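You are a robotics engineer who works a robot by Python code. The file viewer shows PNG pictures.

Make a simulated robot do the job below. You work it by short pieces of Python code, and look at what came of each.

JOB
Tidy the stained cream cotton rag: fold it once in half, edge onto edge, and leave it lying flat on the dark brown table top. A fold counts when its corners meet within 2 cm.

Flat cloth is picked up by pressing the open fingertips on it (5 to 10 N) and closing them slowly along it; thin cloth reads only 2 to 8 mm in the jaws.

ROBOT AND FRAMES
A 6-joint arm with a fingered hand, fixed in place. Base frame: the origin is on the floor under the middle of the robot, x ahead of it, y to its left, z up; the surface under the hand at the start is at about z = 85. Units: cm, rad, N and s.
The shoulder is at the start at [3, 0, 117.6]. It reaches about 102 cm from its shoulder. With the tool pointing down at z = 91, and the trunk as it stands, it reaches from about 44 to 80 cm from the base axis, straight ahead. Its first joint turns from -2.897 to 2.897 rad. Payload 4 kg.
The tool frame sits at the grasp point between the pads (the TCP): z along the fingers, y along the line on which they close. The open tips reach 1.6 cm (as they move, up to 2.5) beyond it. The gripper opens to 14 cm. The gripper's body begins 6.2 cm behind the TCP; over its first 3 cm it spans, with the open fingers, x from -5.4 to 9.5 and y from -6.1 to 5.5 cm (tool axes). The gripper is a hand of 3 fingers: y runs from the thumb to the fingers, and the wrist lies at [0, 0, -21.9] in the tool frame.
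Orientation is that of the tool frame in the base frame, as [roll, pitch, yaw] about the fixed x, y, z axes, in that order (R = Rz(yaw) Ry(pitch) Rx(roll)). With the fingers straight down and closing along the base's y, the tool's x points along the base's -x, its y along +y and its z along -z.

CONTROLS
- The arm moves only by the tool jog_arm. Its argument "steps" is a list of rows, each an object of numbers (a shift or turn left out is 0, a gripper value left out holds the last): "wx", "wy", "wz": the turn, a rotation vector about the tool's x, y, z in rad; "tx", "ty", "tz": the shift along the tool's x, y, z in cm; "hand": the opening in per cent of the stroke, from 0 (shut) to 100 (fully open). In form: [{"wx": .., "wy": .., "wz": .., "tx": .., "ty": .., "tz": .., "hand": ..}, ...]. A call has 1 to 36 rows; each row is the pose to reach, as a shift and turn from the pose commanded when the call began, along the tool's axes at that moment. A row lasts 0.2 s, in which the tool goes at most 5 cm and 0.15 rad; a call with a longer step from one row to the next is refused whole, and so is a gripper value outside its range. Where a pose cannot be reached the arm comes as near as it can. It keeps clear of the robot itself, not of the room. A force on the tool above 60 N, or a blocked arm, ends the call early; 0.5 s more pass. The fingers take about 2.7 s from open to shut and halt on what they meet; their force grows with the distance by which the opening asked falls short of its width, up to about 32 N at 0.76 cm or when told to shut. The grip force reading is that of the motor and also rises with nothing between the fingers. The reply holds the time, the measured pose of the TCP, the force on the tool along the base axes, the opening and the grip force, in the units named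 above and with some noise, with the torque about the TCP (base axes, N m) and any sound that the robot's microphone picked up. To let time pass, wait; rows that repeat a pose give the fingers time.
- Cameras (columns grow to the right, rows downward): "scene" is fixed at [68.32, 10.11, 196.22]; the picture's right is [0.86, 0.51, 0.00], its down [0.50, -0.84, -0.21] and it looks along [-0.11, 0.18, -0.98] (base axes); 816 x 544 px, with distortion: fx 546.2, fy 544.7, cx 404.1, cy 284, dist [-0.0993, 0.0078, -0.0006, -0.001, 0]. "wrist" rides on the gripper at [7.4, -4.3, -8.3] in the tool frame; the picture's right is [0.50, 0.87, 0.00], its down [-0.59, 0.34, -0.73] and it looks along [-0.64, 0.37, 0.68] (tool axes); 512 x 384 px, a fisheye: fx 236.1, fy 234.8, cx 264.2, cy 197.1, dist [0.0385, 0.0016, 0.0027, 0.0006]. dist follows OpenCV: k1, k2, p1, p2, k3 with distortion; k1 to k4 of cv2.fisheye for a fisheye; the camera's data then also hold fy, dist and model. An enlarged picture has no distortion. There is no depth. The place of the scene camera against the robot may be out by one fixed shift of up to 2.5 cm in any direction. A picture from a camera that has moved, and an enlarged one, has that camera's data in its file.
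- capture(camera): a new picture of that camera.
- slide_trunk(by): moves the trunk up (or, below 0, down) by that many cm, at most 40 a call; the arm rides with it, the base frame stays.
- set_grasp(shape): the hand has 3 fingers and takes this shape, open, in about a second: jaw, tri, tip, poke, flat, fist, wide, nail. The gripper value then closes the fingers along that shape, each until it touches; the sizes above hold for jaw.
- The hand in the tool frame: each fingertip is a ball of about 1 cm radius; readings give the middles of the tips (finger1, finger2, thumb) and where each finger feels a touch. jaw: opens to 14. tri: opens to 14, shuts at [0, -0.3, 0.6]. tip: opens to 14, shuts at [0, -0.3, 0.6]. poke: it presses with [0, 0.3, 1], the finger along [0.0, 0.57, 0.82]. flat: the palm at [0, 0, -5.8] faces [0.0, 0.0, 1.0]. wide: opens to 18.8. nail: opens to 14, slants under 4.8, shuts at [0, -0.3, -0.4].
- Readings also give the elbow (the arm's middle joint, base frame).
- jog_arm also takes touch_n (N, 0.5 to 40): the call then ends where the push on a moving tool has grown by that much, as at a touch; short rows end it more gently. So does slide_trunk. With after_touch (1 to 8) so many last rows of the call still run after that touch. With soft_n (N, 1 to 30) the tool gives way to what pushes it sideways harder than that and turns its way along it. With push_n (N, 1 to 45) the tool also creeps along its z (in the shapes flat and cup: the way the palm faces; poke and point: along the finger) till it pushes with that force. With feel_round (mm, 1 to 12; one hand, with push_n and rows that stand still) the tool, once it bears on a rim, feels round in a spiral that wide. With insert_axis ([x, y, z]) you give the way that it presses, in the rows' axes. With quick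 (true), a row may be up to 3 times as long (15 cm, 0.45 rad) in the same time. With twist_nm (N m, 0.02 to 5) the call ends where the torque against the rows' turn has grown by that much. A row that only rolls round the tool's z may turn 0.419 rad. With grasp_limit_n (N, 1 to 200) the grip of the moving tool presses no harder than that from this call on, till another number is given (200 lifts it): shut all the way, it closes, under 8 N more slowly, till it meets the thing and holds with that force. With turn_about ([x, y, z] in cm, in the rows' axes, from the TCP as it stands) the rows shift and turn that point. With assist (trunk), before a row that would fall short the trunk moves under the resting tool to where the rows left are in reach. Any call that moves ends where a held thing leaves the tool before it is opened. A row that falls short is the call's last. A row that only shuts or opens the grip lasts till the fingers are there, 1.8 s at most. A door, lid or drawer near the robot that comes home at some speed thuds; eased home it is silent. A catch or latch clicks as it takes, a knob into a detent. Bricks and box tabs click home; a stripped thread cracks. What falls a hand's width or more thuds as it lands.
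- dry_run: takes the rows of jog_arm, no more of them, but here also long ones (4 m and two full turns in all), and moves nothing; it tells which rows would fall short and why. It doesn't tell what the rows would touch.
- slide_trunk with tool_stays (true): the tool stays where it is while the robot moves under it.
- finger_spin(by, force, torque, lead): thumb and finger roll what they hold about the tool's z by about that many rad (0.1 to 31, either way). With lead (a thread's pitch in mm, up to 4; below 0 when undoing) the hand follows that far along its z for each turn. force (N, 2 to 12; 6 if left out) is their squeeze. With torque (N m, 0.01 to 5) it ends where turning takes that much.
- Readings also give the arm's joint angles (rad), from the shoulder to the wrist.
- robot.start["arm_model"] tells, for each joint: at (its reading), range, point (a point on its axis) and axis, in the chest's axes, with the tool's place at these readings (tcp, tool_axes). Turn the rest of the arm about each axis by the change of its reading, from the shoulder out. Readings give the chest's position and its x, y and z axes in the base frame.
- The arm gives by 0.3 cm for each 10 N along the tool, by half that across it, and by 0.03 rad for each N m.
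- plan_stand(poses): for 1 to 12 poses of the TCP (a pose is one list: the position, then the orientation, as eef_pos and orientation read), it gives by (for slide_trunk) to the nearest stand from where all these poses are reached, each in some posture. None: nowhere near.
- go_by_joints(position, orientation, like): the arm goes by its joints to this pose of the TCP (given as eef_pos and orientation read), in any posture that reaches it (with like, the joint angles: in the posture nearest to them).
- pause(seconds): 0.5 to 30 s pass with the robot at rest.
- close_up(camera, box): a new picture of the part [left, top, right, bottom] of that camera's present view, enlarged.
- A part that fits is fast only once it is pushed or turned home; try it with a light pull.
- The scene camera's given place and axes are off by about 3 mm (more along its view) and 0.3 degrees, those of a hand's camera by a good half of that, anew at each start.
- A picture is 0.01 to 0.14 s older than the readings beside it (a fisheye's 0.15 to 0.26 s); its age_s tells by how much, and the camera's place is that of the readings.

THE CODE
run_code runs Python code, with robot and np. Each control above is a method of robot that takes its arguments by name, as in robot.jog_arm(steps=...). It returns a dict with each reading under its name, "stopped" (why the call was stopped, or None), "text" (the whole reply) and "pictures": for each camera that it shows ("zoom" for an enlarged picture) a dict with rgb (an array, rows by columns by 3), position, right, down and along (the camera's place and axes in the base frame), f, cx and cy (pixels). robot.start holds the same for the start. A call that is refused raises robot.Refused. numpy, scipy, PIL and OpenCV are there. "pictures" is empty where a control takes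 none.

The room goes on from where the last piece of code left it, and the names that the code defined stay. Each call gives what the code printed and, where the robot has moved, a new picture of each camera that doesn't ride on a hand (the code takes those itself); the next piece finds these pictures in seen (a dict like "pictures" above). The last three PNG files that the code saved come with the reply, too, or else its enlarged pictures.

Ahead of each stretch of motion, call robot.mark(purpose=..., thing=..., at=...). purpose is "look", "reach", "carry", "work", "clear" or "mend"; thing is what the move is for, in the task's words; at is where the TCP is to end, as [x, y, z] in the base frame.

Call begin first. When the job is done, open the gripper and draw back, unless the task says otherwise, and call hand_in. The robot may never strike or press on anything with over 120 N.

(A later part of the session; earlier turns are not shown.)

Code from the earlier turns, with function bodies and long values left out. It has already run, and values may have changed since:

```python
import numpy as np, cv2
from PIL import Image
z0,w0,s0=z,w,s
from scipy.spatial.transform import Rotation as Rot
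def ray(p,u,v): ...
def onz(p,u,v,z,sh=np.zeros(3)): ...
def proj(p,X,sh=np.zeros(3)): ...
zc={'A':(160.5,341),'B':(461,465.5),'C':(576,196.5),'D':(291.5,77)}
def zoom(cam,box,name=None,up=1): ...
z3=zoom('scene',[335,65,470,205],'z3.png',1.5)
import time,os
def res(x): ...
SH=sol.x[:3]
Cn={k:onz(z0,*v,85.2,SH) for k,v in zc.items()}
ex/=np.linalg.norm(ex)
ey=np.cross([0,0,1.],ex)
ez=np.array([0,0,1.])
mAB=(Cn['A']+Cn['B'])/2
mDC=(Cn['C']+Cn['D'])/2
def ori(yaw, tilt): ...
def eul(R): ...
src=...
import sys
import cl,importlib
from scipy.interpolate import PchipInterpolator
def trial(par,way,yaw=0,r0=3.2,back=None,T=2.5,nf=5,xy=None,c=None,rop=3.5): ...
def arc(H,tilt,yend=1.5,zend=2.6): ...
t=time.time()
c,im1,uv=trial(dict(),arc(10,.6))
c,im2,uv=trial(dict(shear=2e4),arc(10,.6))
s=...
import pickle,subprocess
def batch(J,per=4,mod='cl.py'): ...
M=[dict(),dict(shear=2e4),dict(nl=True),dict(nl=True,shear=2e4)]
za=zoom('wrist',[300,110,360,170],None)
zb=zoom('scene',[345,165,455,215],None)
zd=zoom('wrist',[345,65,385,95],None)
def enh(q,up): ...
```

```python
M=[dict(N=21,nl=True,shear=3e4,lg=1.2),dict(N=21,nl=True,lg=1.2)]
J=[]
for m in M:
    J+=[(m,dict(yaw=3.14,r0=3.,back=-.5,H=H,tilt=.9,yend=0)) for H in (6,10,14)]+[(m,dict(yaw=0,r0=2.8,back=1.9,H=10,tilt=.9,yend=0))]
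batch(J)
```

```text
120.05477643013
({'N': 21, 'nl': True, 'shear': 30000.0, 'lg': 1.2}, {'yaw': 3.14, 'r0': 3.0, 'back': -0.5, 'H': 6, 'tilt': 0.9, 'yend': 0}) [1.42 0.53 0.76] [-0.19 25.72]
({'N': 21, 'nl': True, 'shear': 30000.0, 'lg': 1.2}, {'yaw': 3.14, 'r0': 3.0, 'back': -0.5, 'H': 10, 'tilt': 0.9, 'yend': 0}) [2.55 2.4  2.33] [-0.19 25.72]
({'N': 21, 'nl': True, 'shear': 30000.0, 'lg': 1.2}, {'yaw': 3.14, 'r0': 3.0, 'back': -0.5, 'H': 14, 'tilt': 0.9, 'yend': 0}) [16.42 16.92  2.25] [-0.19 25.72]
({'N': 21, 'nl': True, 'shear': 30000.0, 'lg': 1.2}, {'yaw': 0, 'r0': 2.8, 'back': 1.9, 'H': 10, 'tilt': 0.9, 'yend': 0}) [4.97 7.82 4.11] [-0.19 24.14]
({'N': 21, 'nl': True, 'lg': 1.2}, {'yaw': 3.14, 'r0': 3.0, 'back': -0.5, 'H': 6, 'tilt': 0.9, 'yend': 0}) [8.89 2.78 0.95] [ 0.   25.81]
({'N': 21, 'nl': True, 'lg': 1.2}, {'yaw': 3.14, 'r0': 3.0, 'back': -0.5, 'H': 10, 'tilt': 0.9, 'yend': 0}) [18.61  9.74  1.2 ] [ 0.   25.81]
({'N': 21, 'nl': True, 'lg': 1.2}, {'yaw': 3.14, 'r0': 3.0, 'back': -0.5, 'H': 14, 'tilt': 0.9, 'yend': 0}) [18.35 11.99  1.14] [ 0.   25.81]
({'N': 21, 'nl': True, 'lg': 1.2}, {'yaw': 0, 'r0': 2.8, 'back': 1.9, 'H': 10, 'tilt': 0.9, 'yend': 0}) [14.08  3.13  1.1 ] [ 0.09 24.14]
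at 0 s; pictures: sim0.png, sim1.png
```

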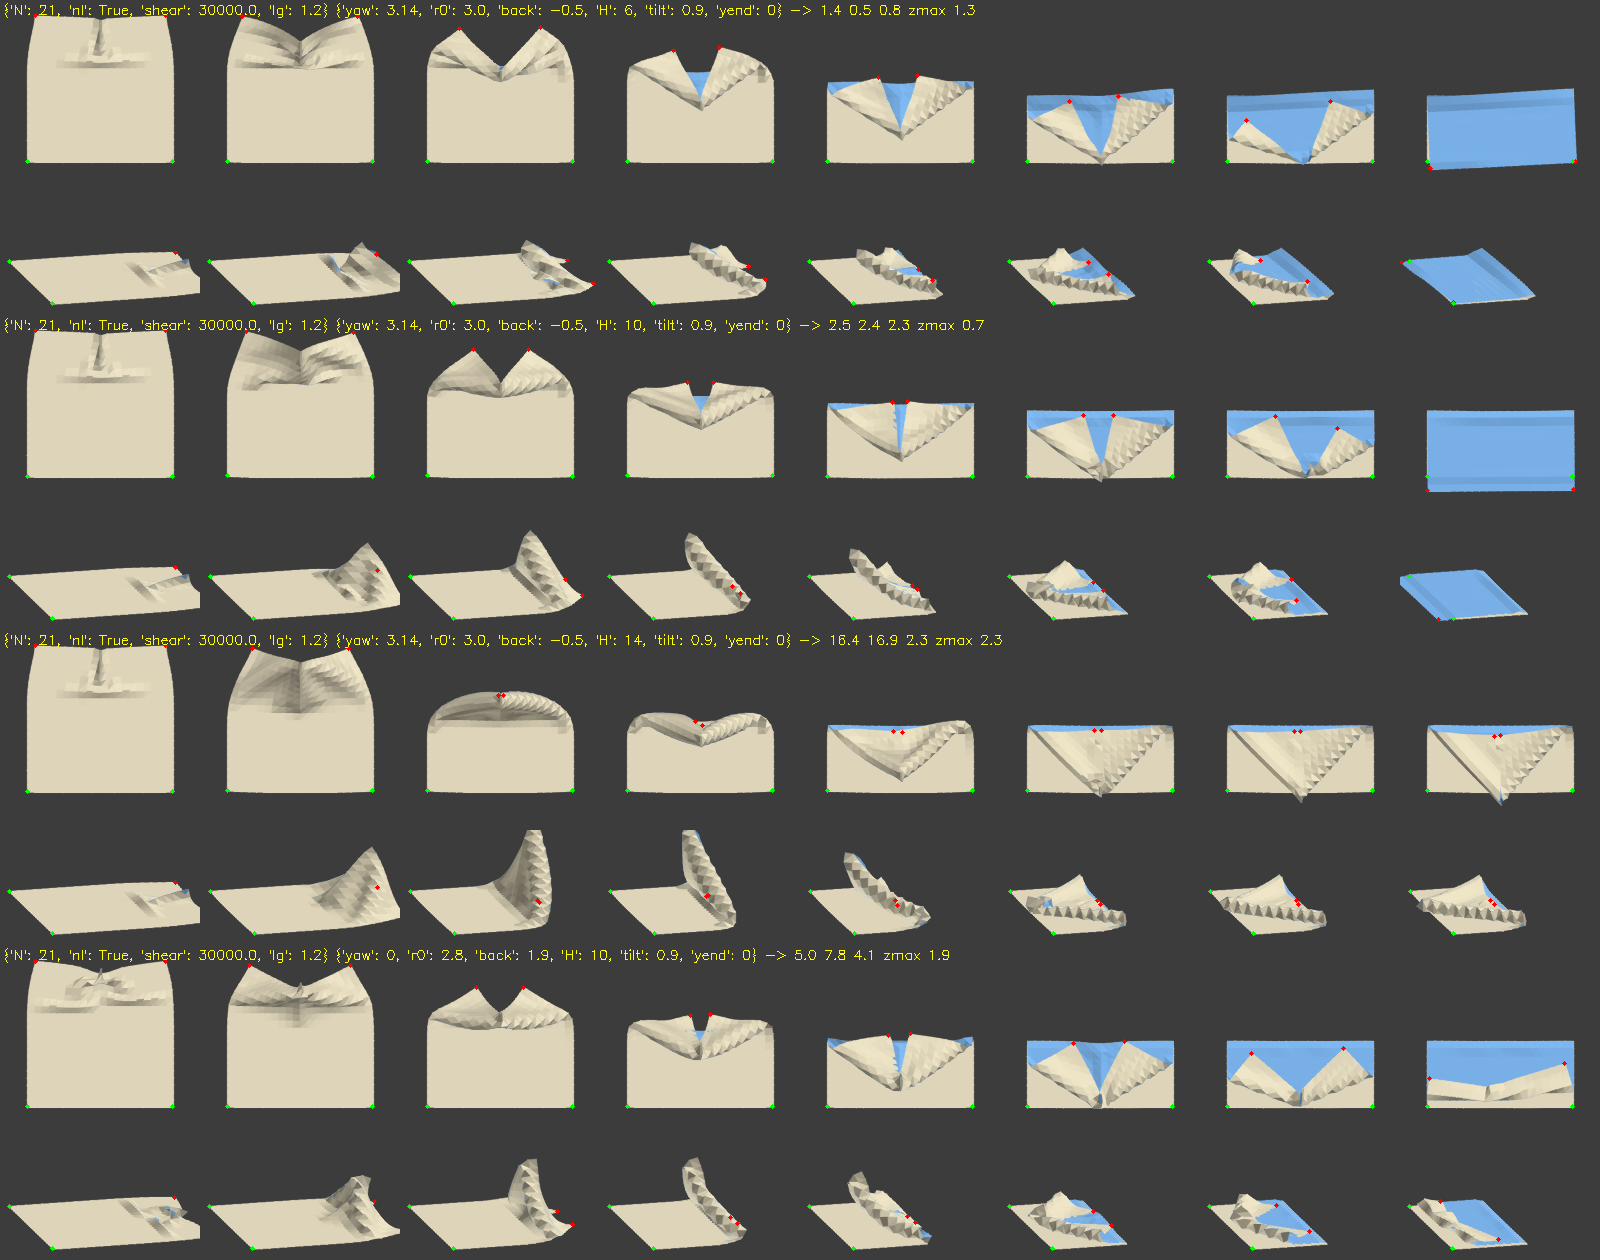

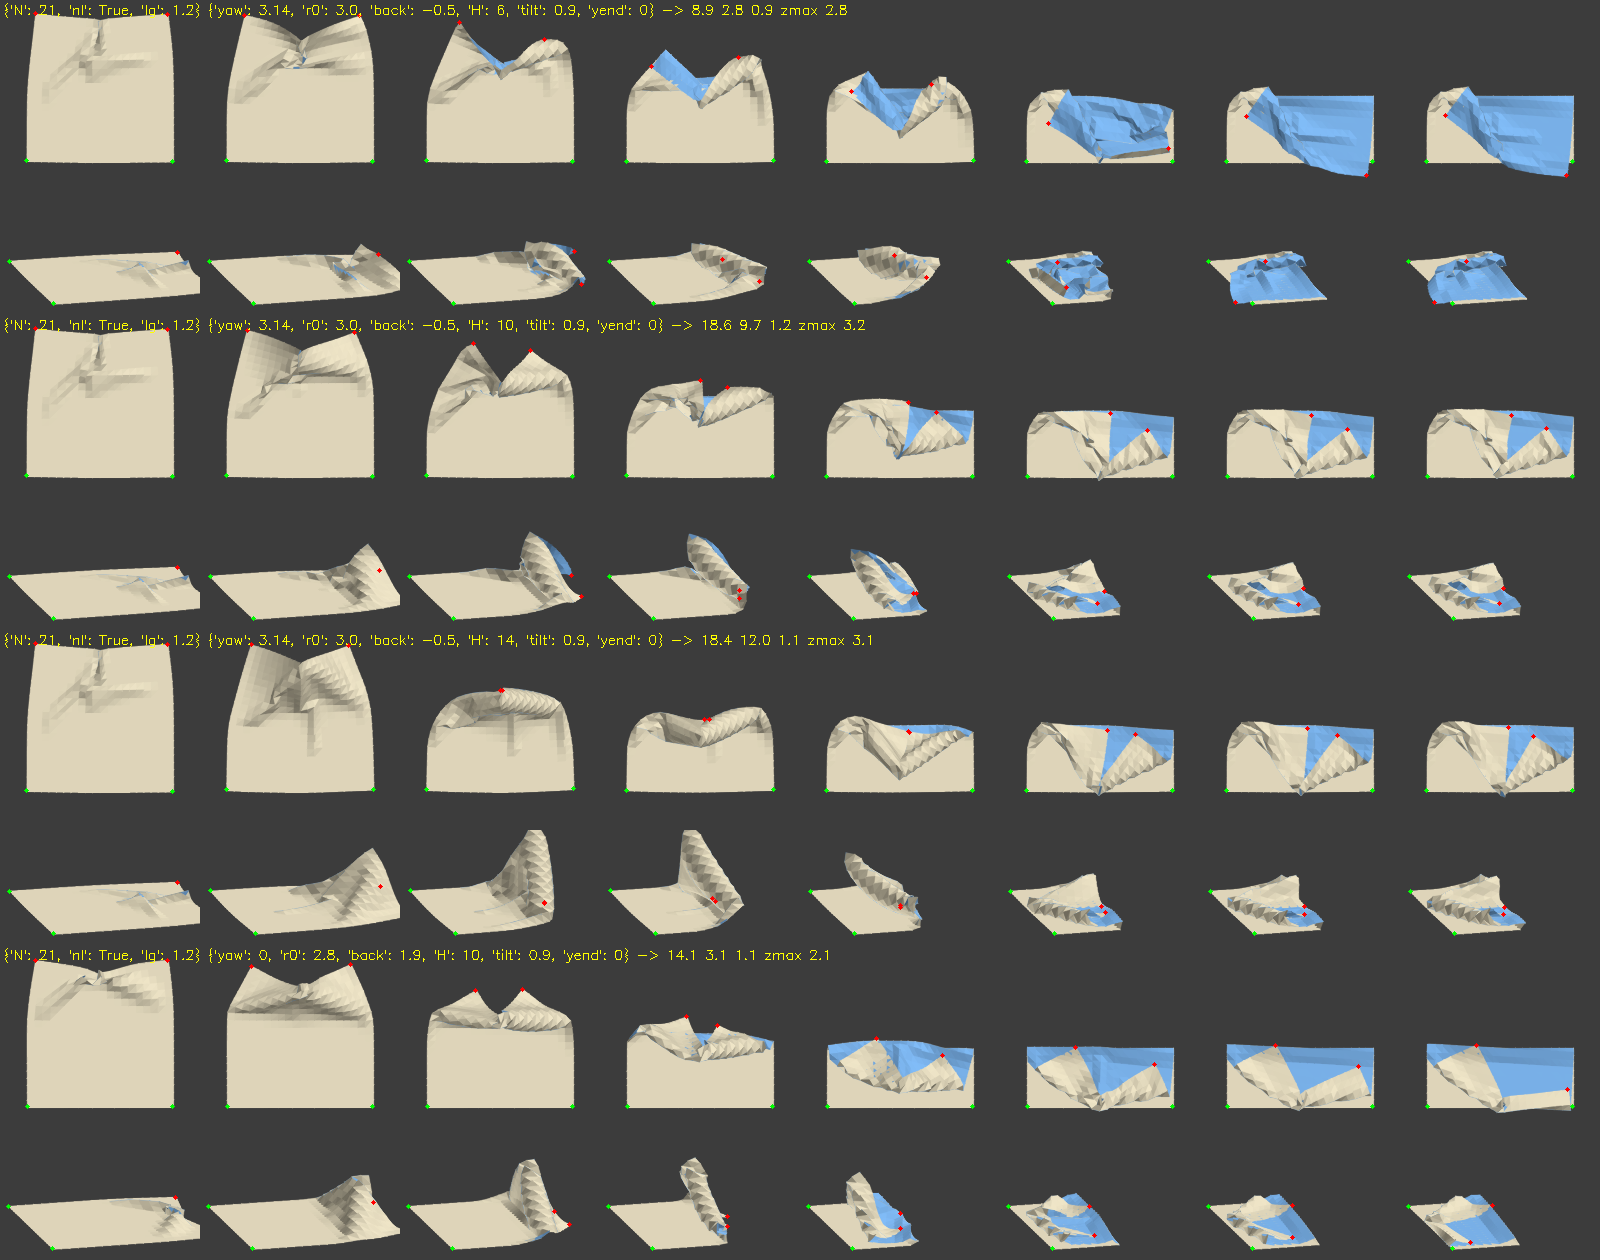

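```python
print('table corner',onz(s0,226,272,85,SH),onz(s0,366,63,85,SH),onz(s0,613,504,85,SH))
for zt in (70,80,85,90,95,100): print(zt,onz(s0,226,248,zt,SH),onz(s0,146,377,zt,SH),onz(s0,212,253,zt,SH))
for tilt in (0.6,0.7,0.8,0.9,1.0,1.1):
  for h in (2.2,3.5):
    poses=[list(mDC+ez*2)+eul(ori(np.pi,0)), list((mDC+mAB)/2+ez*7)+eul(ori(np.pi,tilt*.6)), list(mAB+ez*h)+eul(ori(np.pi,tilt))]
    print(tilt,h,robot.plan_stand(poses=[[float(a) for a in p] for p in poses])['text'])
zz=zoom('scene',[0,130,330,420],'z1.png',1.5)
```

```text
table corner [23.8  12.49 85.  ] [22.84 70.36 85.  ] [116.23  12.6   85.  ]
70 [14.19 17.84 70.  ] [ 15.52 -17.9   70.  ] [11.93 15.02 70.  ]
80 [18.57 17.17 80.  ] [ 19.8  -15.74  80.  ] [16.49 14.58 80.  ]
85 [20.76 16.84 85.  ] [ 21.93 -14.66  85.  ] [18.76 14.36 85.  ]
90 [22.95 16.51 90.  ] [ 24.07 -13.58  90.  ] [21.04 14.14 90.  ]
95 [25.13 16.18 95.  ] [ 26.2  -12.51  95.  ] [23.32 13.92 95.  ]
100 [ 27.32  15.85 100.  ] [ 28.34 -11.43 100.  ] [ 25.6  13.7 100. ]
0.6 2.2 by: -10.0
0.6 3.5 by: 0.0
0.7 2.2 by: -10.0
0.7 3.5 by: -10.0
0.8 2.2 by: -10.0
0.8 3.5 by: -10.0
0.9 2.2 by: -10.0
0.9 3.5 by: -10.0
1.0 2.2 by: -10.0
1.0 3.5 by: -10.0
1.1 2.2 by: -10.0
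1.1 3.5 by: -10.0
at 0 s; pictures: scene, z1.png
```

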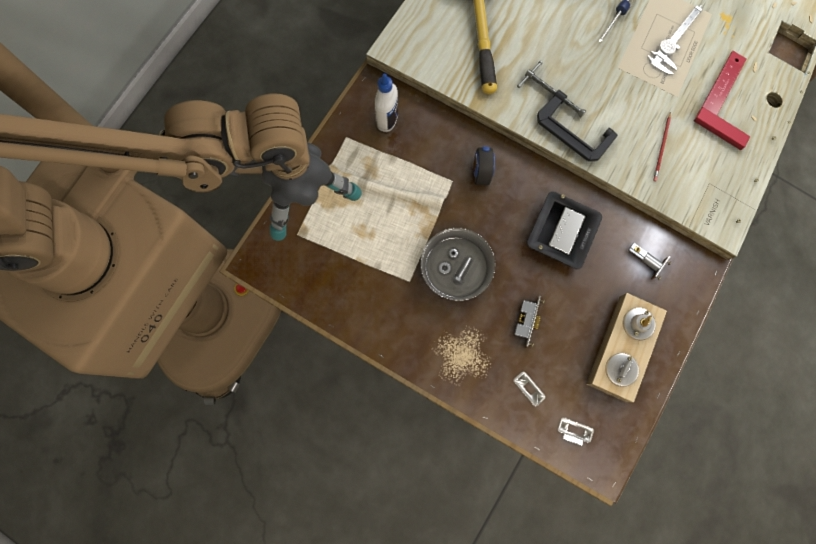

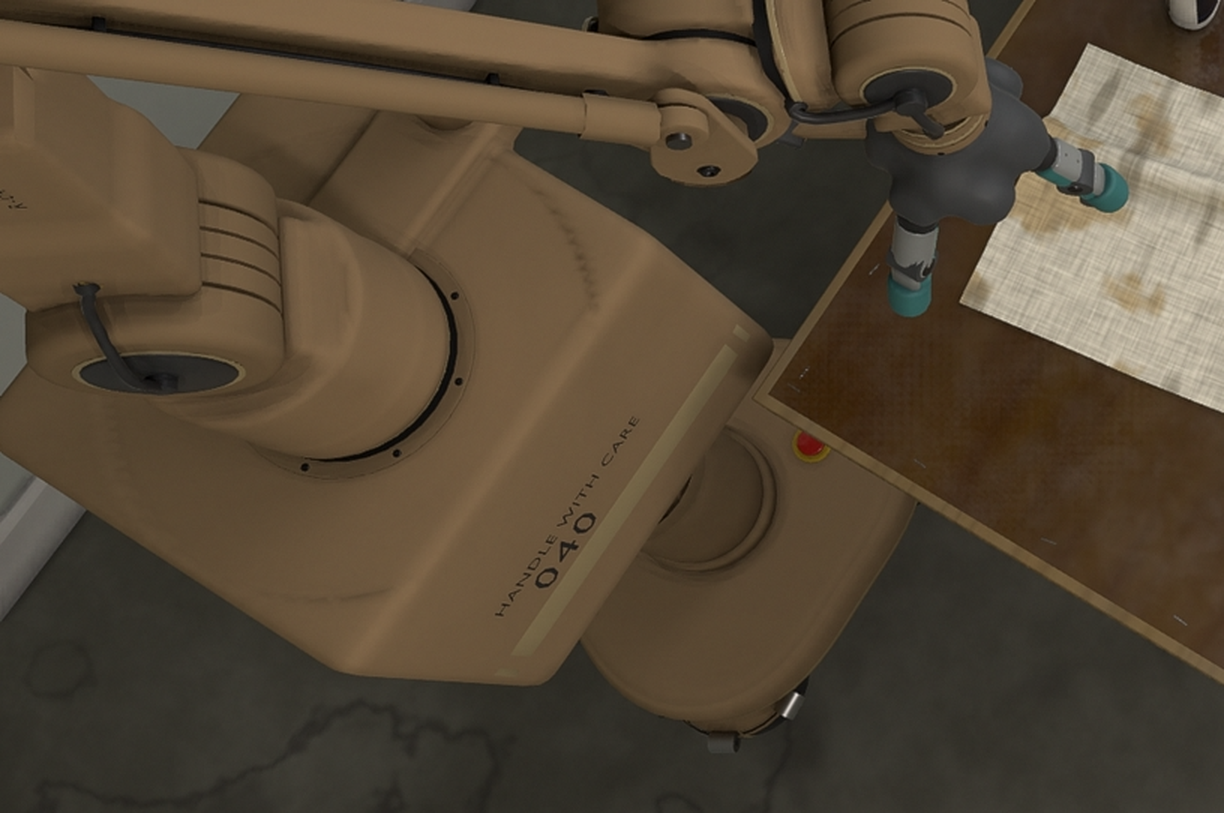

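```python
for a,b in (((742,330),(500,674)),((650,240),(345,672)),((772,345),(548,683))):
    for zt in (72,76,80,84,88,92):
        print(zt,onz(zz,a[0]/1.5,a[1]/1.5,zt,SH)[:2],onz(zz,b[0]/1.5,b[1]/1.5,zt,SH)[:2])
    print()
M=[dict(N=19,nl=True,shear=3e4,lg=1.0),dict(N=19,nl=False,shear=3e4,lg=1.3),dict(N=19,nl=True,shear=1.2e5,lg=1.3)]
J=[]
for m in M:
    J+=[(m,dict(yaw=3.14,r0=3.,back=-.4,H=H,tilt=t,yend=0,zend=ze)) for H,t,ze in ((7,.5,2.6),(7,1.1,3),(5,1.1,3),(9,1.1,3))]
batch(J)
```

```text
72 [12.59 16.86] [ 12.42 -19.11]
76 [14.42 16.62] [ 14.26 -18.19]
80 [16.25 16.38] [ 16.09 -17.27]
84 [18.08 16.14] [ 17.93 -16.36]
88 [19.91 15.91] [ 19.77 -15.44]
92 [21.74 15.67] [ 21.6  -14.53]

72 [ 0.4  19.55] [  0.86 -25.84]
76 [ 2.62 19.23] [  3.07 -24.71]
80 [ 4.85 18.9 ] [  5.27 -23.58]
84 [ 7.07 18.58] [  7.48 -22.44]
88 [ 9.29 18.26] [  9.69 -21.31]
92 [11.51 17.93] [ 11.89 -20.18]

72 [15.73 17.1 ] [ 16.43 -17.59]
76 [17.46 16.85] [ 18.14 -16.73]
80 [19.19 16.61] [ 19.84 -15.86]
84 [20.92 16.36] [ 21.55 -14.99]
88 [22.65 16.12] [ 23.26 -14.13]
92 [24.38 15.87] [ 24.97 -13.26]

 140.70158314704895
({'N': 19, 'nl': True, 'shear': 30000.0, 'lg': 1.0}, {'yaw': 3.14, 'r0': 3.0, 'back': -0.4, 'H': 7, 'tilt': 0.5, 'yend': 0, 'zend': 2.6}) [2.7  1.9  2.05] [-0.1  25.48]
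({'N': 19, 'nl': True, 'shear': 30000.0, 'lg': 1.0}, {'yaw': 3.14, 'r0': 3.0, 'back': -0.4, 'H': 7, 'tilt': 1.1, 'yend': 0, 'zend': 3}) [3.88 5.8  4.98] [-0.1  25.48]
({'N': 19, 'nl': True, 'shear': 30000.0, 'lg': 1.0}, {'yaw': 3.14, 'r0': 3.0, 'back': -0.4, 'H': 5, 'tilt': 1.1, 'yend': 0, 'zend': 3}) [4.22 5.89 5.24] [-0.1  25.48]
({'N': 19, 'nl': True, 'shear': 30000.0, 'lg': 1.0}, {'yaw': 3.14, 'r0': 3.0, 'back': -0.4, 'H': 9, 'tilt': 1.1, 'yend': 0, 'zend': 3}) [7.77 9.3  4.53] [-0.1  25.48]
({'N': 19, 'nl': False, 'shear': 30000.0, 'lg': 1.3}, {'yaw': 3.14, 'r0': 3.0, 'back': -0.4, 'H': 7, 'tilt': 0.5, 'yend': 0, 'zend': 2.6}) [0.99 3.01 2.08] [-0.1  25.48]
({'N': 19, 'nl': False, 'shear': 30000.0, 'lg': 1.3}, {'yaw': 3.14, 'r0': 3.0, 'back': -0.4, 'H': 7, 'tilt': 1.1, 'yend': 0, 'zend': 3}) [0.1 0.1 0.1] [-0.1  25.48]
({'N': 19, 'nl': False, 'shear': 30000.0, 'lg': 1.3}, {'yaw': 3.14, 'r0': 3.0, 'back': -0.4, 'H': 5, 'tilt': 1.1, 'yend': 0, 'zend': 3}) [2.87 2.89 2.9 ] [-0.1  25.48]
({'N': 19, 'nl': False, 'shear': 30000.0, 'lg': 1.3}, {'yaw': 3.14, 'r0': 3.0, 'back': -0.4, 'H': 9, 'tilt': 1.1, 'yend': 0, 'zend': 3}) [3.73 5.63 4.84] [-0.1  25.48]
({'N': 19, 'nl': True, 'shear': 120000.0, 'lg': 1.3}, {'yaw': 3.14, 'r0': 3.0, 'back': -0.4, 'H': 7, 'tilt': 0.5, 'yend': 0, 'zend': 2.6}) [1.88 2.68 2.46] [ 0.21 25.69]
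({'N': 19, 'nl': True, 'shear': 120000.0, 'lg': 1.3}, {'yaw': 3.14, 'r0': 3.0, 'back': -0.4, 'H': 7, 'tilt': 1.1, 'yend': 0, 'zend': 3}) [8.45 2.65 0.25] [ 0.21 25.69]
({'N': 19, 'nl': True, 'shear': 120000.0, 'lg': 1.3}, {'yaw': 3.14, 'r0': 3.0, 'back': -0.4, 'H': 5, 'tilt': 1.1, 'yend': 0, 'zend': 3}) [4.09 3.34 2.04] [ 0.21 25.69]
({'N': 19, 'nl': True, 'shear': 120000.0, 'lg': 1.3}, {'yaw': 3.14, 'r0': 3.0, 'back': -0.4, 'H': 9, 'tilt': 1.1, 'yend': 0, 'zend': 3}) [1.31 3.58 2.17] [ 0.21 25.69]
at 0 s; pictures: sim0.png, sim1.png, sim2.png
```

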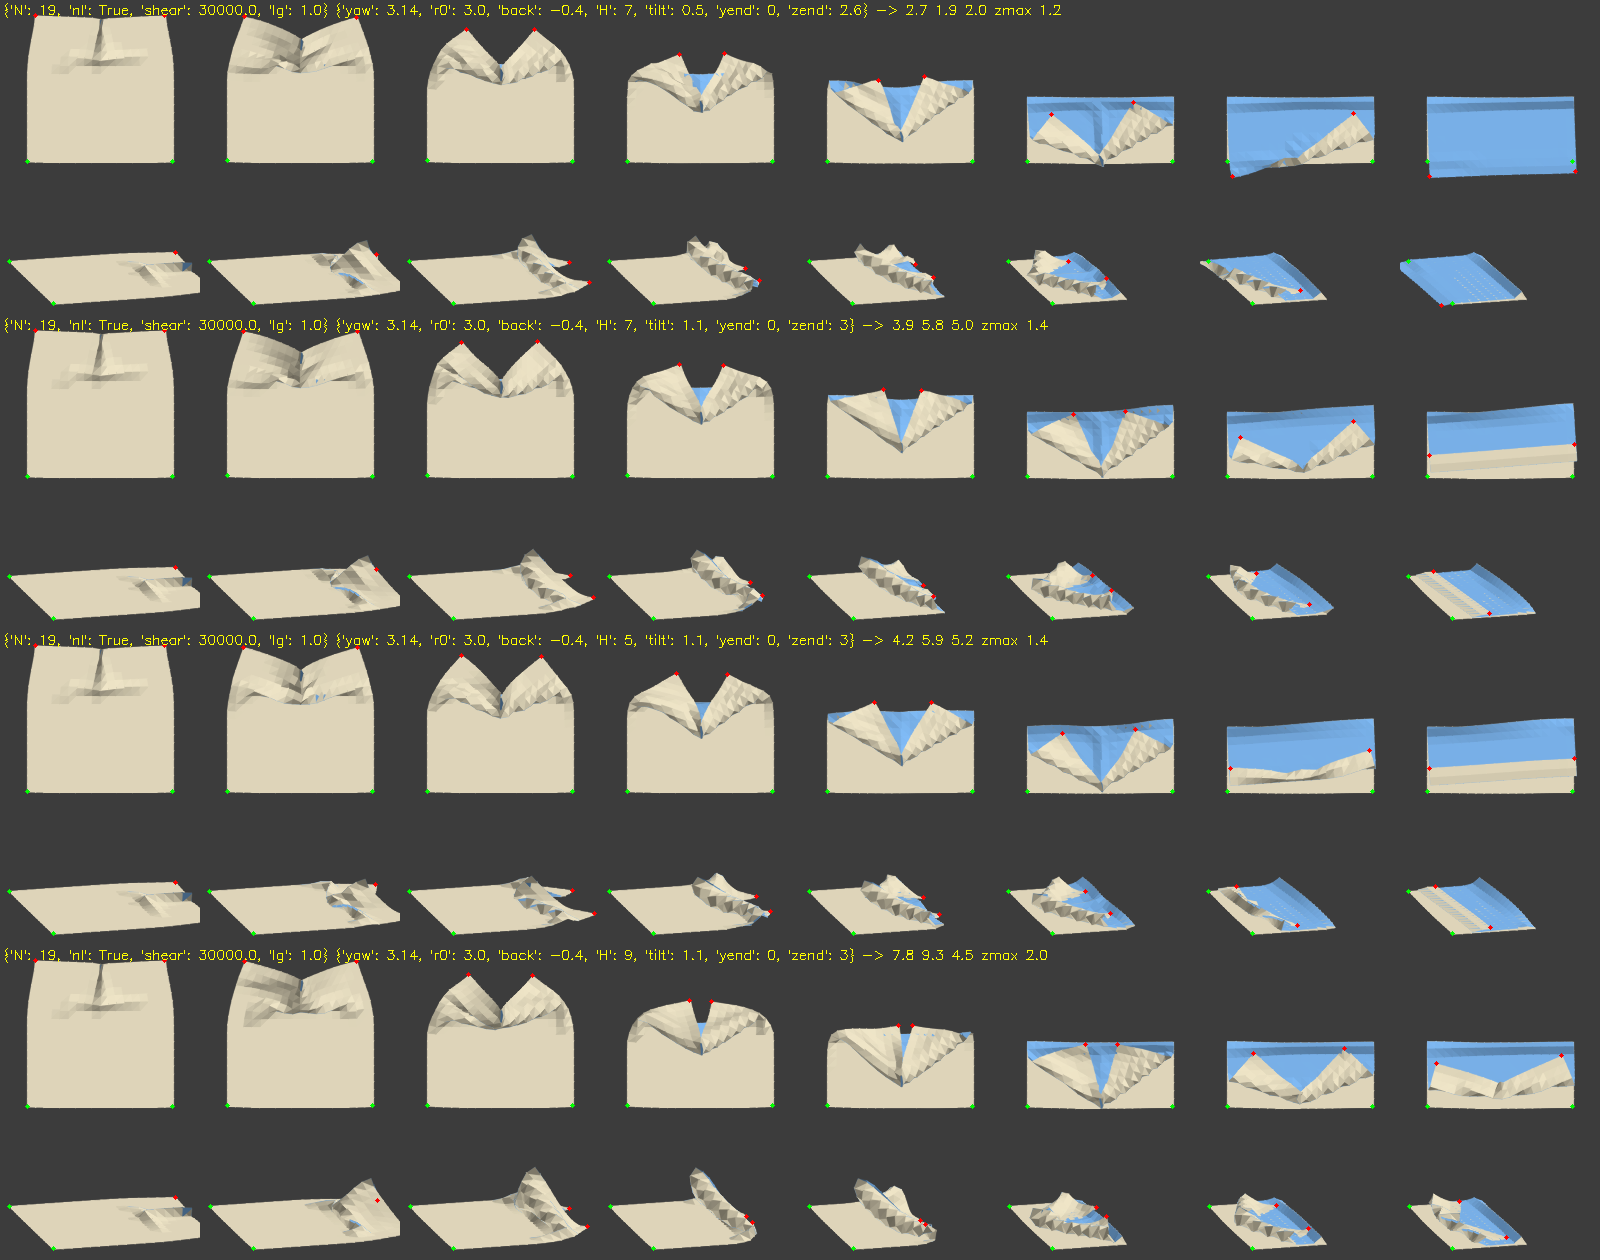

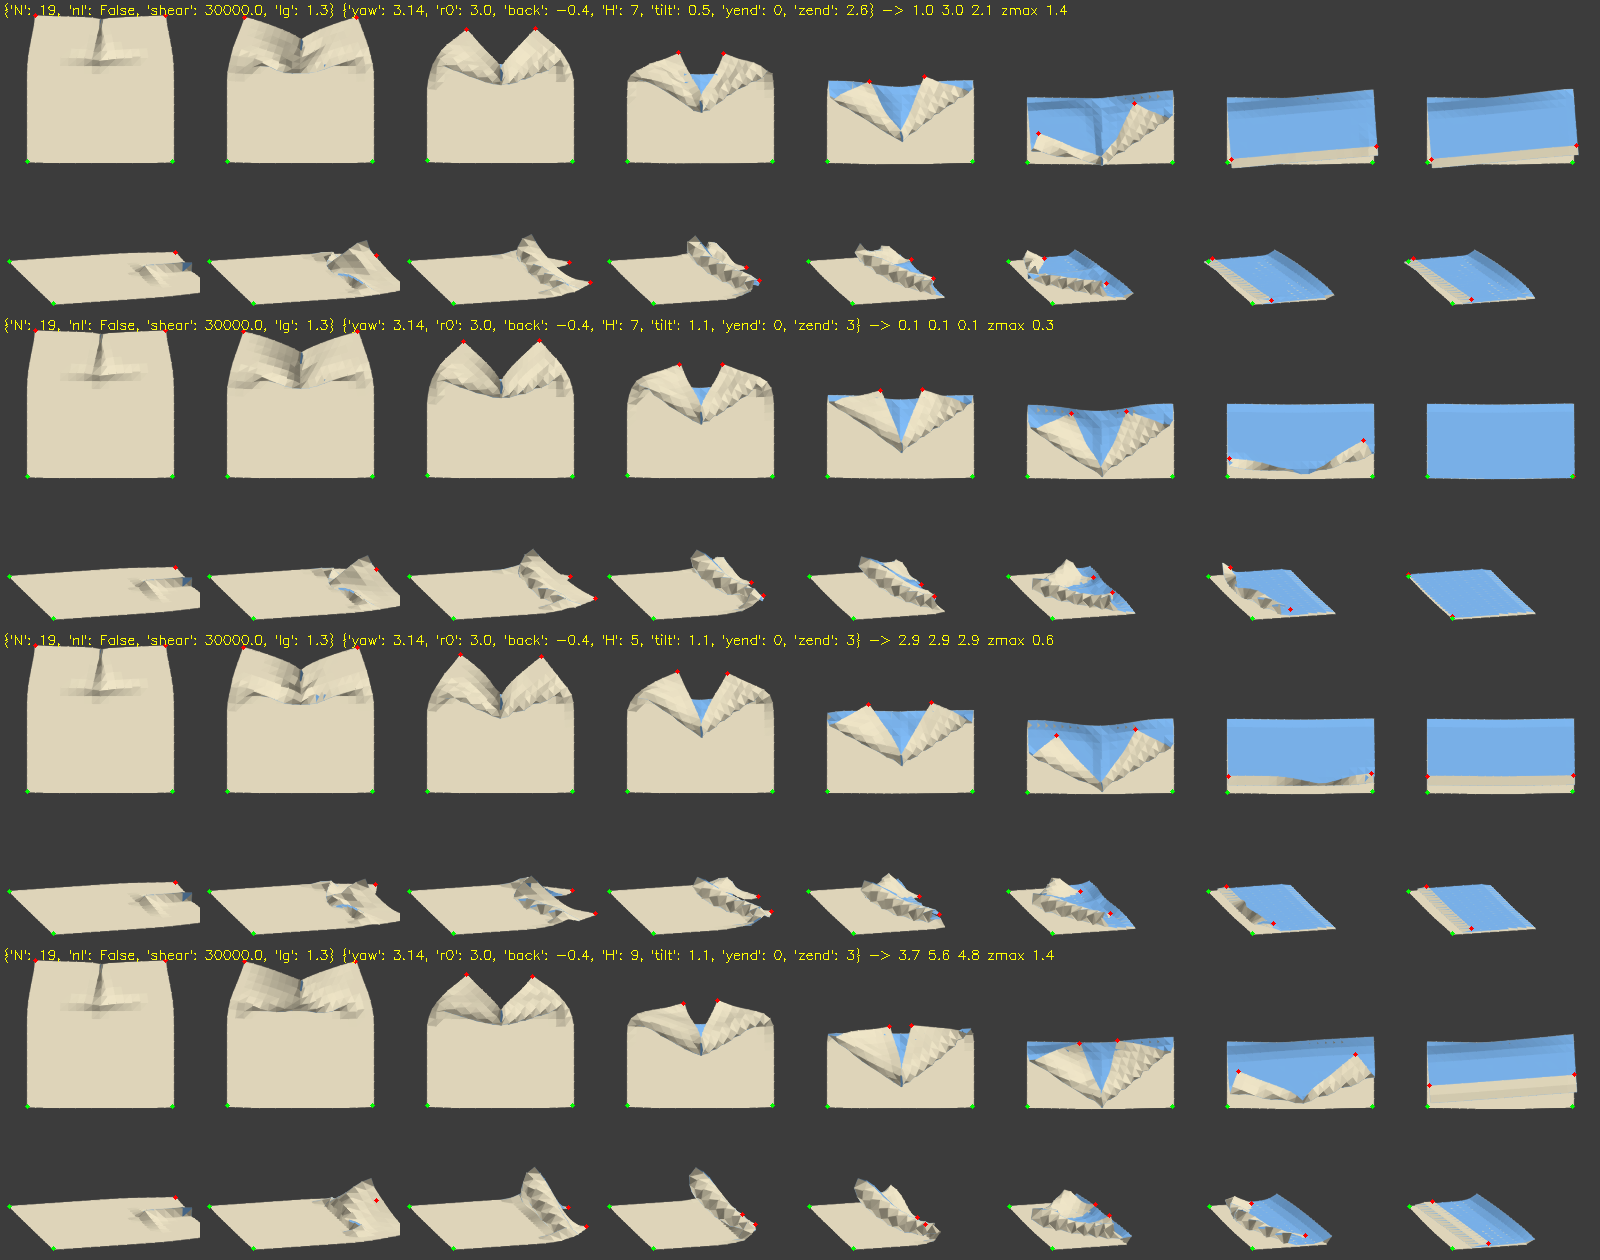

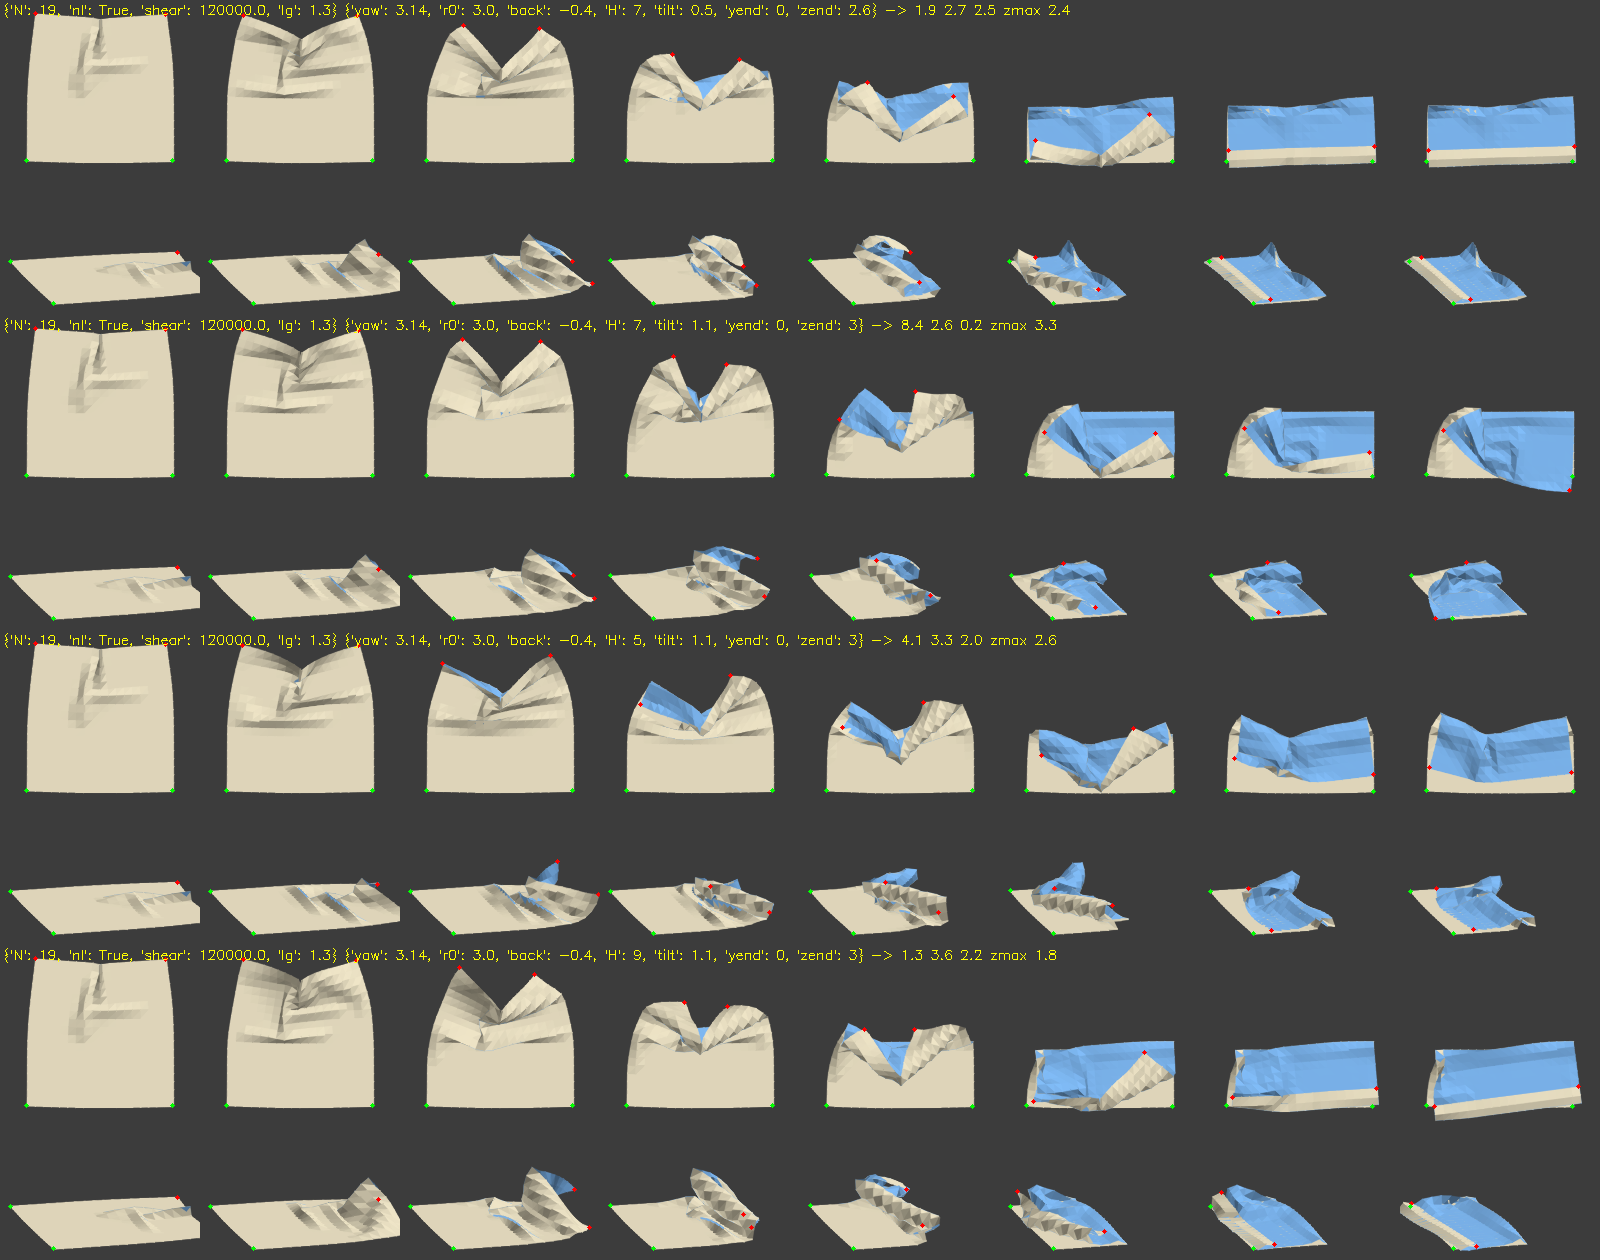

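```python
def pose_of(r): return np.array(r['eef_pos'],float),Rot.from_euler('xyz',r['orientation']).as_matrix()
def rows_of(P,base):
    p0,R0=base; out=[]
    for p,R,h in P:
        t=R0.T@(np.array(p)-p0); w=Rot.from_matrix(R0.T@R).as_rotvec()
        d=dict(tx=t[0],ty=t[1],tz=t[2],wx=w[0],wy=w[1],wz=w[2])
        if h is not None: d['hand']=h
        out.append({k:round(float(v),4) for k,v in d.items()})
    return out
def chk(P,base):
    Q=[(base[0],base[1],None)]+P
    return max(np.linalg.norm(b[0]-a[0]) for a,b in zip(Q,Q[1:])),max(Rot.from_matrix(a[1].T@b[1]).magnitude() for a,b in zip(Q,Q[1:]))
def loc(P): 
    P=np.array(P)-mAB; return np.stack([P@ex,P@ey,P@ez+.2],-1)   # rag frame, z over the table
def wld(x,y,z): return mAB+x*ex+y*ey+(z-.2)*ez
print({k:loc(v) for k,v in Cn.items()})
em=[loc(onz(zb,u/2,v/2,85.2,SH)) for u,v in ((622,1),(820,77),(1000,146),(1180,231),(1400,327),(1597,408))]; print(np.array(em))
base=pose_of(robot.start); p0,R0=base
LEAN0=.1; hov=wld(.2,24.0,6.0); yaw0=-np.arctan2(ex[1],ex[0])
n=23; P=[]
for k in range(1,n+1):
    f=k/n; s=f*f*(3-2*f); g=min(1,k/21.5)
    p=p0+(hov-p0)*np.array([s,s,f**1.6*(1+1.2*(1-f)*f*f)])
    P.append((p,ori(yaw0+(-np.pi-yaw0)*g,LEAN0*s),max(31.5,100-k*7)))
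print(chk(P,base)); print(np.array([np.r_[loc(p),Rot.from_matrix(R).as_euler('xyz')[2]] for p,R,h in P])[::2])
APP=P
fold=[(wld(.2,25,2.3),ori(np.pi,.1),None),(wld(0,12,8),ori(np.pi,.35),None),(wld(0,0,2.6),ori(np.pi,.5),None)]
print(robot.dry_run(steps=rows_of(P+fold,base))['text'])
```

```text
{'A': array([-13.02,  -0.  ,   0.2 ]), 'B': array([13.02,  0.  ,  0.2 ]), 'C': array([12.93, 24.35,  0.2 ]), 'D': array([-12.78,  24.93,   0.2 ])}
[[-2.86 24.76  0.2 ]
 [ 0.33 24.79  0.2 ]
 [ 3.22 24.82  0.2 ]
 [ 6.2  24.62  0.2 ]
 [ 9.78 24.49  0.2 ]
 [12.93 24.44  0.2 ]]
(np.float64(1.8269495702739118), 0.13981424095895187)
[[-7.5   2.8  24.03  3.  ]
 [-7.19  3.68 23.44  2.72]
 [-6.61  5.27 22.5   2.44]
 [-5.83  7.4  21.24  2.16]
 [-4.92  9.92 19.65  1.88]
 [-3.93 12.65 17.78  1.61]
 [-2.92 15.41 15.65  1.33]
 [-1.96 18.06 13.36  1.05]
 [-1.11 20.4  11.05  0.77]
 [-0.42 22.29  8.88  0.49]
 [ 0.03 23.54  7.09  0.21]
 [ 0.2  24.    6.    0.14]]
every row is in reach
fingertips at the last pose, as now bent (base frame): [[52.6, 26.6, 85.2], [38.9, 24.7, 85.2], [44.3, 36.0, 90.9]]
at 0 s; pictures: scene
```

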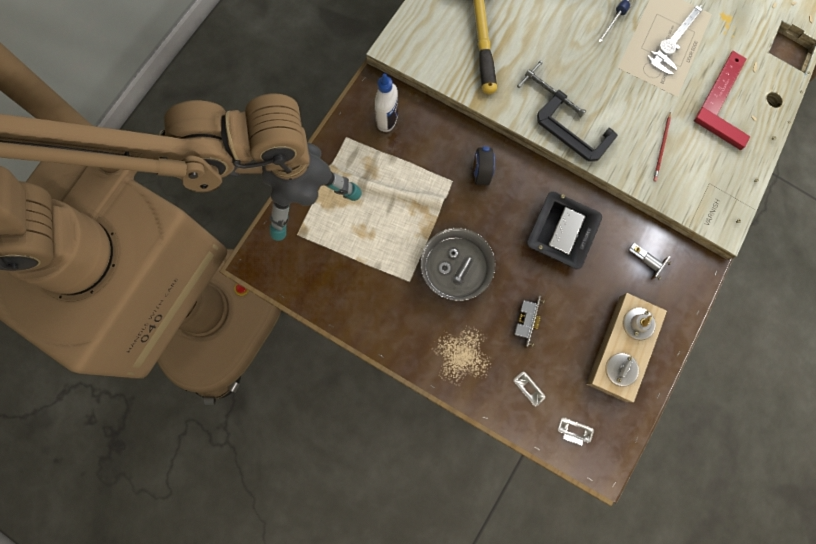

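```python
robot.mark(purpose='reach',thing='stained cream cotton rag',at=[float(v) for v in wld(.2,25.1,2.3)])
r=robot.jog_arm(steps=rows_of(APP,base)); print(r['text']); cmd=(APP[-1][0],APP[-1][1])
w1=robot.capture(camera='wrist')['pictures']['wrist']; Image.fromarray(w1['rgb']).resize((1024,768),Image.LANCZOS).save('w1.png')
zs=zoom('scene',[310,60,510,260],'z1.png',1.3)
print(loc(r['eef_pos']),loc(cmd[0]))
```

```text
time_s: 5.2
eef_pos: [42.19, 52.67, 91.0]
orientation: [-3.043, 0.003, 0.142]
force: [0.5, 0.5, 0.7]
wrist_torque: [-0.04, 0.0, -0.01]
finger_gap: 4.5
gripper_force: 0.0
shape: jaw
fingertips: [[2.82, 1.61, 0.5], [-2.83, 1.53, 0.54], [-0.08, -3.3, 0.49]]
joint angles: [-0.906, 1.011, 0.0, 2.37, 0.073, 1.504, 2.332]
elbow: [21.81, 24.23, 136.62]
joints allow a turn about the tool's z of: [0.524, -5.236]
trunk travel left (down, up): [-17.5, 41.5]
chest position: [0.03, 0.03, 117.66]
chest axes: [[1.0, 0.0, -0.0002], [0.0, 1.0, -0.0003], [0.0002, 0.0003, 1.0]]
[ 0.11 24.    6.  ] [ 0.2 24.   6. ]
at 5 s; pictures: scene, w1.png, z1.png
```

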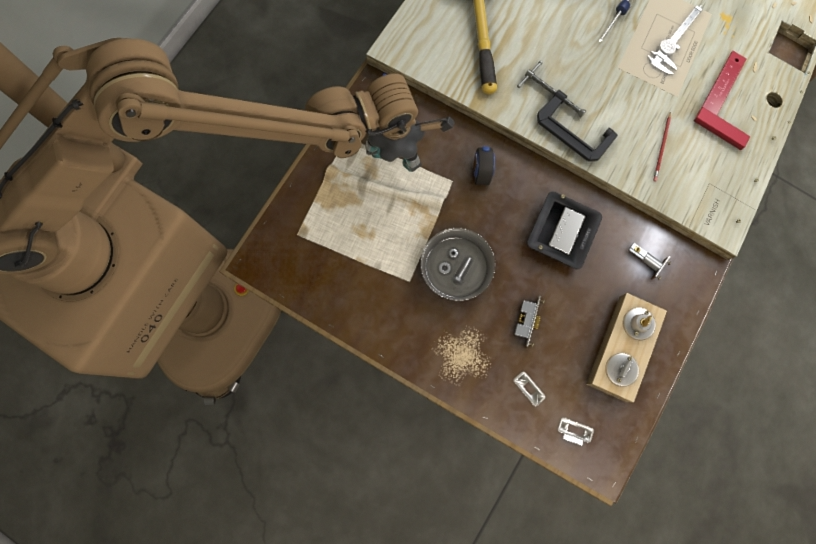

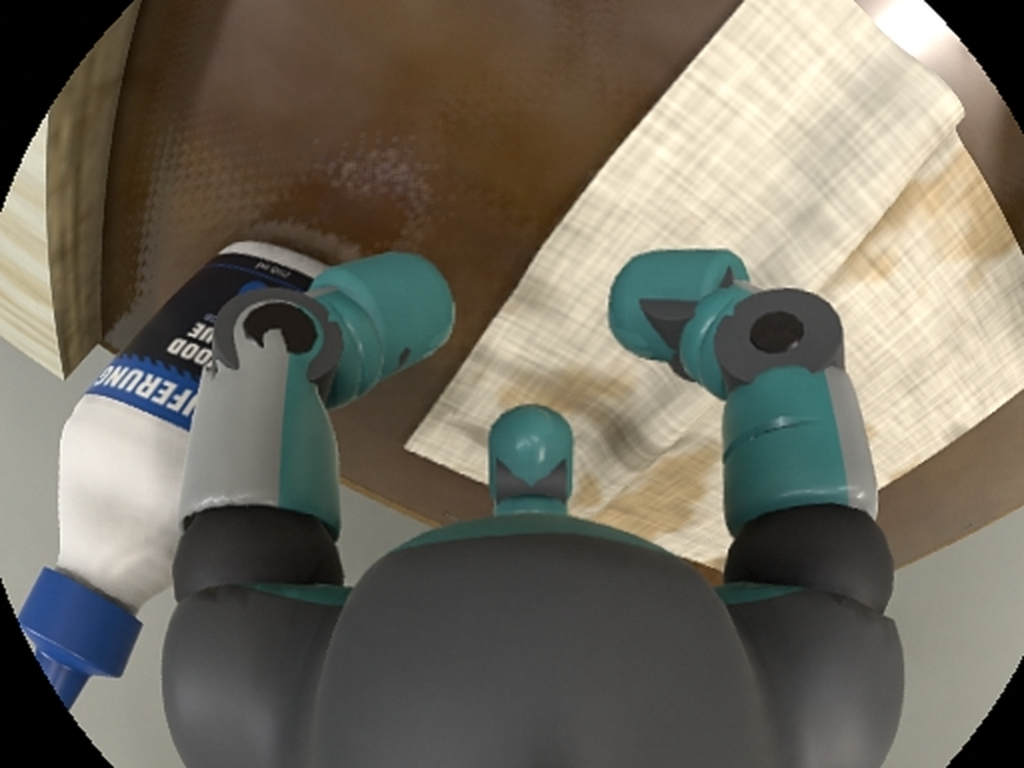

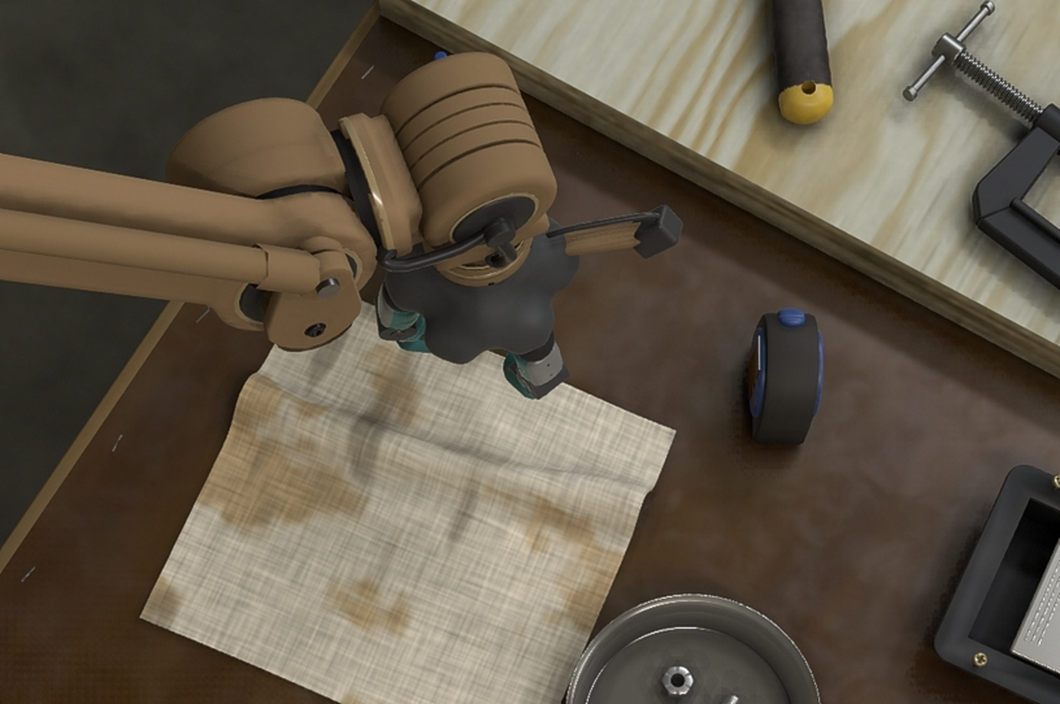

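```python
for zt in (85.0,85.2,85.4):
    print(zt,np.array([loc(onz(w1,u/2,v/2,zt))[:2] for u,v in ((745,1),(680,77),(620,147),(560,222),(510,297),(450,385),(404,447))]).T)
def tri(obs):
    A=np.zeros((3,3));b=np.zeros(3)
    for p,uv,sh in obs:
        d=ray(p,*uv);M=np.eye(3)-np.outer(d,d);A+=M;b+=M@(np.array(p['position'])+sh)
    X=np.linalg.solve(A,b)
    return X,[float(np.linalg.norm(proj(p,X,sh)[0]-uv)) for p,uv,sh in obs]
Z3=np.zeros(3)
X,e=tri([(w1,(404/2,447/2),Z3),(z0,zc['D'],SH)]); print('D',loc(X),e)
X,e=tri([(w1,(72/2,640/2),Z3),(z3,(512/1.5,115/1.5),SH)]); print('cap',loc(X),e)
print('base',[loc(onz(w1,u/2,v/2,85.2)) for u,v in ((235,243),(280,247),(325,262))], loc(onz(z3,520/1.5,393/1.5,85.2,SH)))
```

```text
85.0 [[ 10.89   7.94   5.15   1.99  -1.52  -6.97 -12.59]
 [ 24.09  24.19  24.34  24.48  24.4   24.42  24.67]]
85.2 [[ 10.85   7.93   5.19   2.07  -1.4   -6.77 -12.31]
 [ 24.13  24.23  24.38  24.52  24.44  24.46  24.71]]
85.4 [[ 10.8    7.93   5.22   2.14  -1.27  -6.57 -12.03]
 [ 24.18  24.28  24.43  24.56  24.48  24.5   24.75]]
D [-12.71  24.81   0.06] [1.8145096647628505, 2.317789139875879]
cap [-6.16 32.42 14.58] [1.3045697932358276, 1.2069910680011342]
base [array([-4.77, 35.05,  0.2 ]), array([-3.98, 33.09,  0.2 ]), array([-3.7 , 31.17,  0.2 ])] [-5.11 29.64  0.2 ]
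at 5 s; pictures: none, as the robot has not moved
```

```python
Rg=ori(np.pi,LEAN0)
P=[(wld(.2,y,z),Rg,None) for y,z in ((24.2,5.5),(24.4,5.0),(24.55,4.5),(24.68,4.0),(24.76,3.5),(24.8,3.0),(24.8,2.6),(24.8,2.3),(24.8,2.05),(24.8,1.85),(24.8,1.65),(24.8,1.45),(24.8,1.25),(24.8,1.05))]
r=robot.jog_arm(steps=rows_of(P,cmd),touch_n=4); print(r['text']); print(loc(r['eef_pos']))
def look(n='w1.png'):
    w=robot.capture(camera='wrist')['pictures']['wrist']; Image.fromarray(w['rgb']).resize((1024,768),Image.LANCZOS).save(n); return w
w2=look()
def tipsw(r):
    p,R=pose_of(r); return loc(np.array(r['fingertips'])@R.T+p)
print(tipsw(r))
```

```text
time_s: 8.0
eef_pos: [42.02, 53.37, 86.83]
orientation: [-3.045, 0.004, 0.145]
force: [-0.8, -0.2, 1.6]
wrist_torque: [-0.01, -0.01, -0.02]
finger_gap: 4.55
gripper_force: 0.1
shape: jaw
fingertips: [[2.82, 1.61, 0.5], [-2.83, 1.53, 0.54], [-0.08, -3.3, 0.49]]
joint angles: [-0.916, 1.103, 0.0, 2.419, 0.072, 1.504, 2.34]
elbow: [22.72, 25.87, 134.12]
joints allow a turn about the tool's z of: [0.524, -5.236]
trunk travel left (down, up): [-17.5, 41.5]
chest position: [0.02, 0.03, 117.66]
chest axes: [[1.0, 0.0, -0.0001], [0.0, 1.0, -0.0002], [0.0001, 0.0002, 1.0]]
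stopped in row 11: the force on the tool changed by as much as was asked; the commanded pose now lies on the row's line, as far along as the tool got
[ 0.04 24.71  1.83]
[[ 2.86 23.18  1.17]
 [-2.79 23.23  1.16]
 [-0.07 28.05  1.66]]
at 8 s; pictures: scene, w1.png
```

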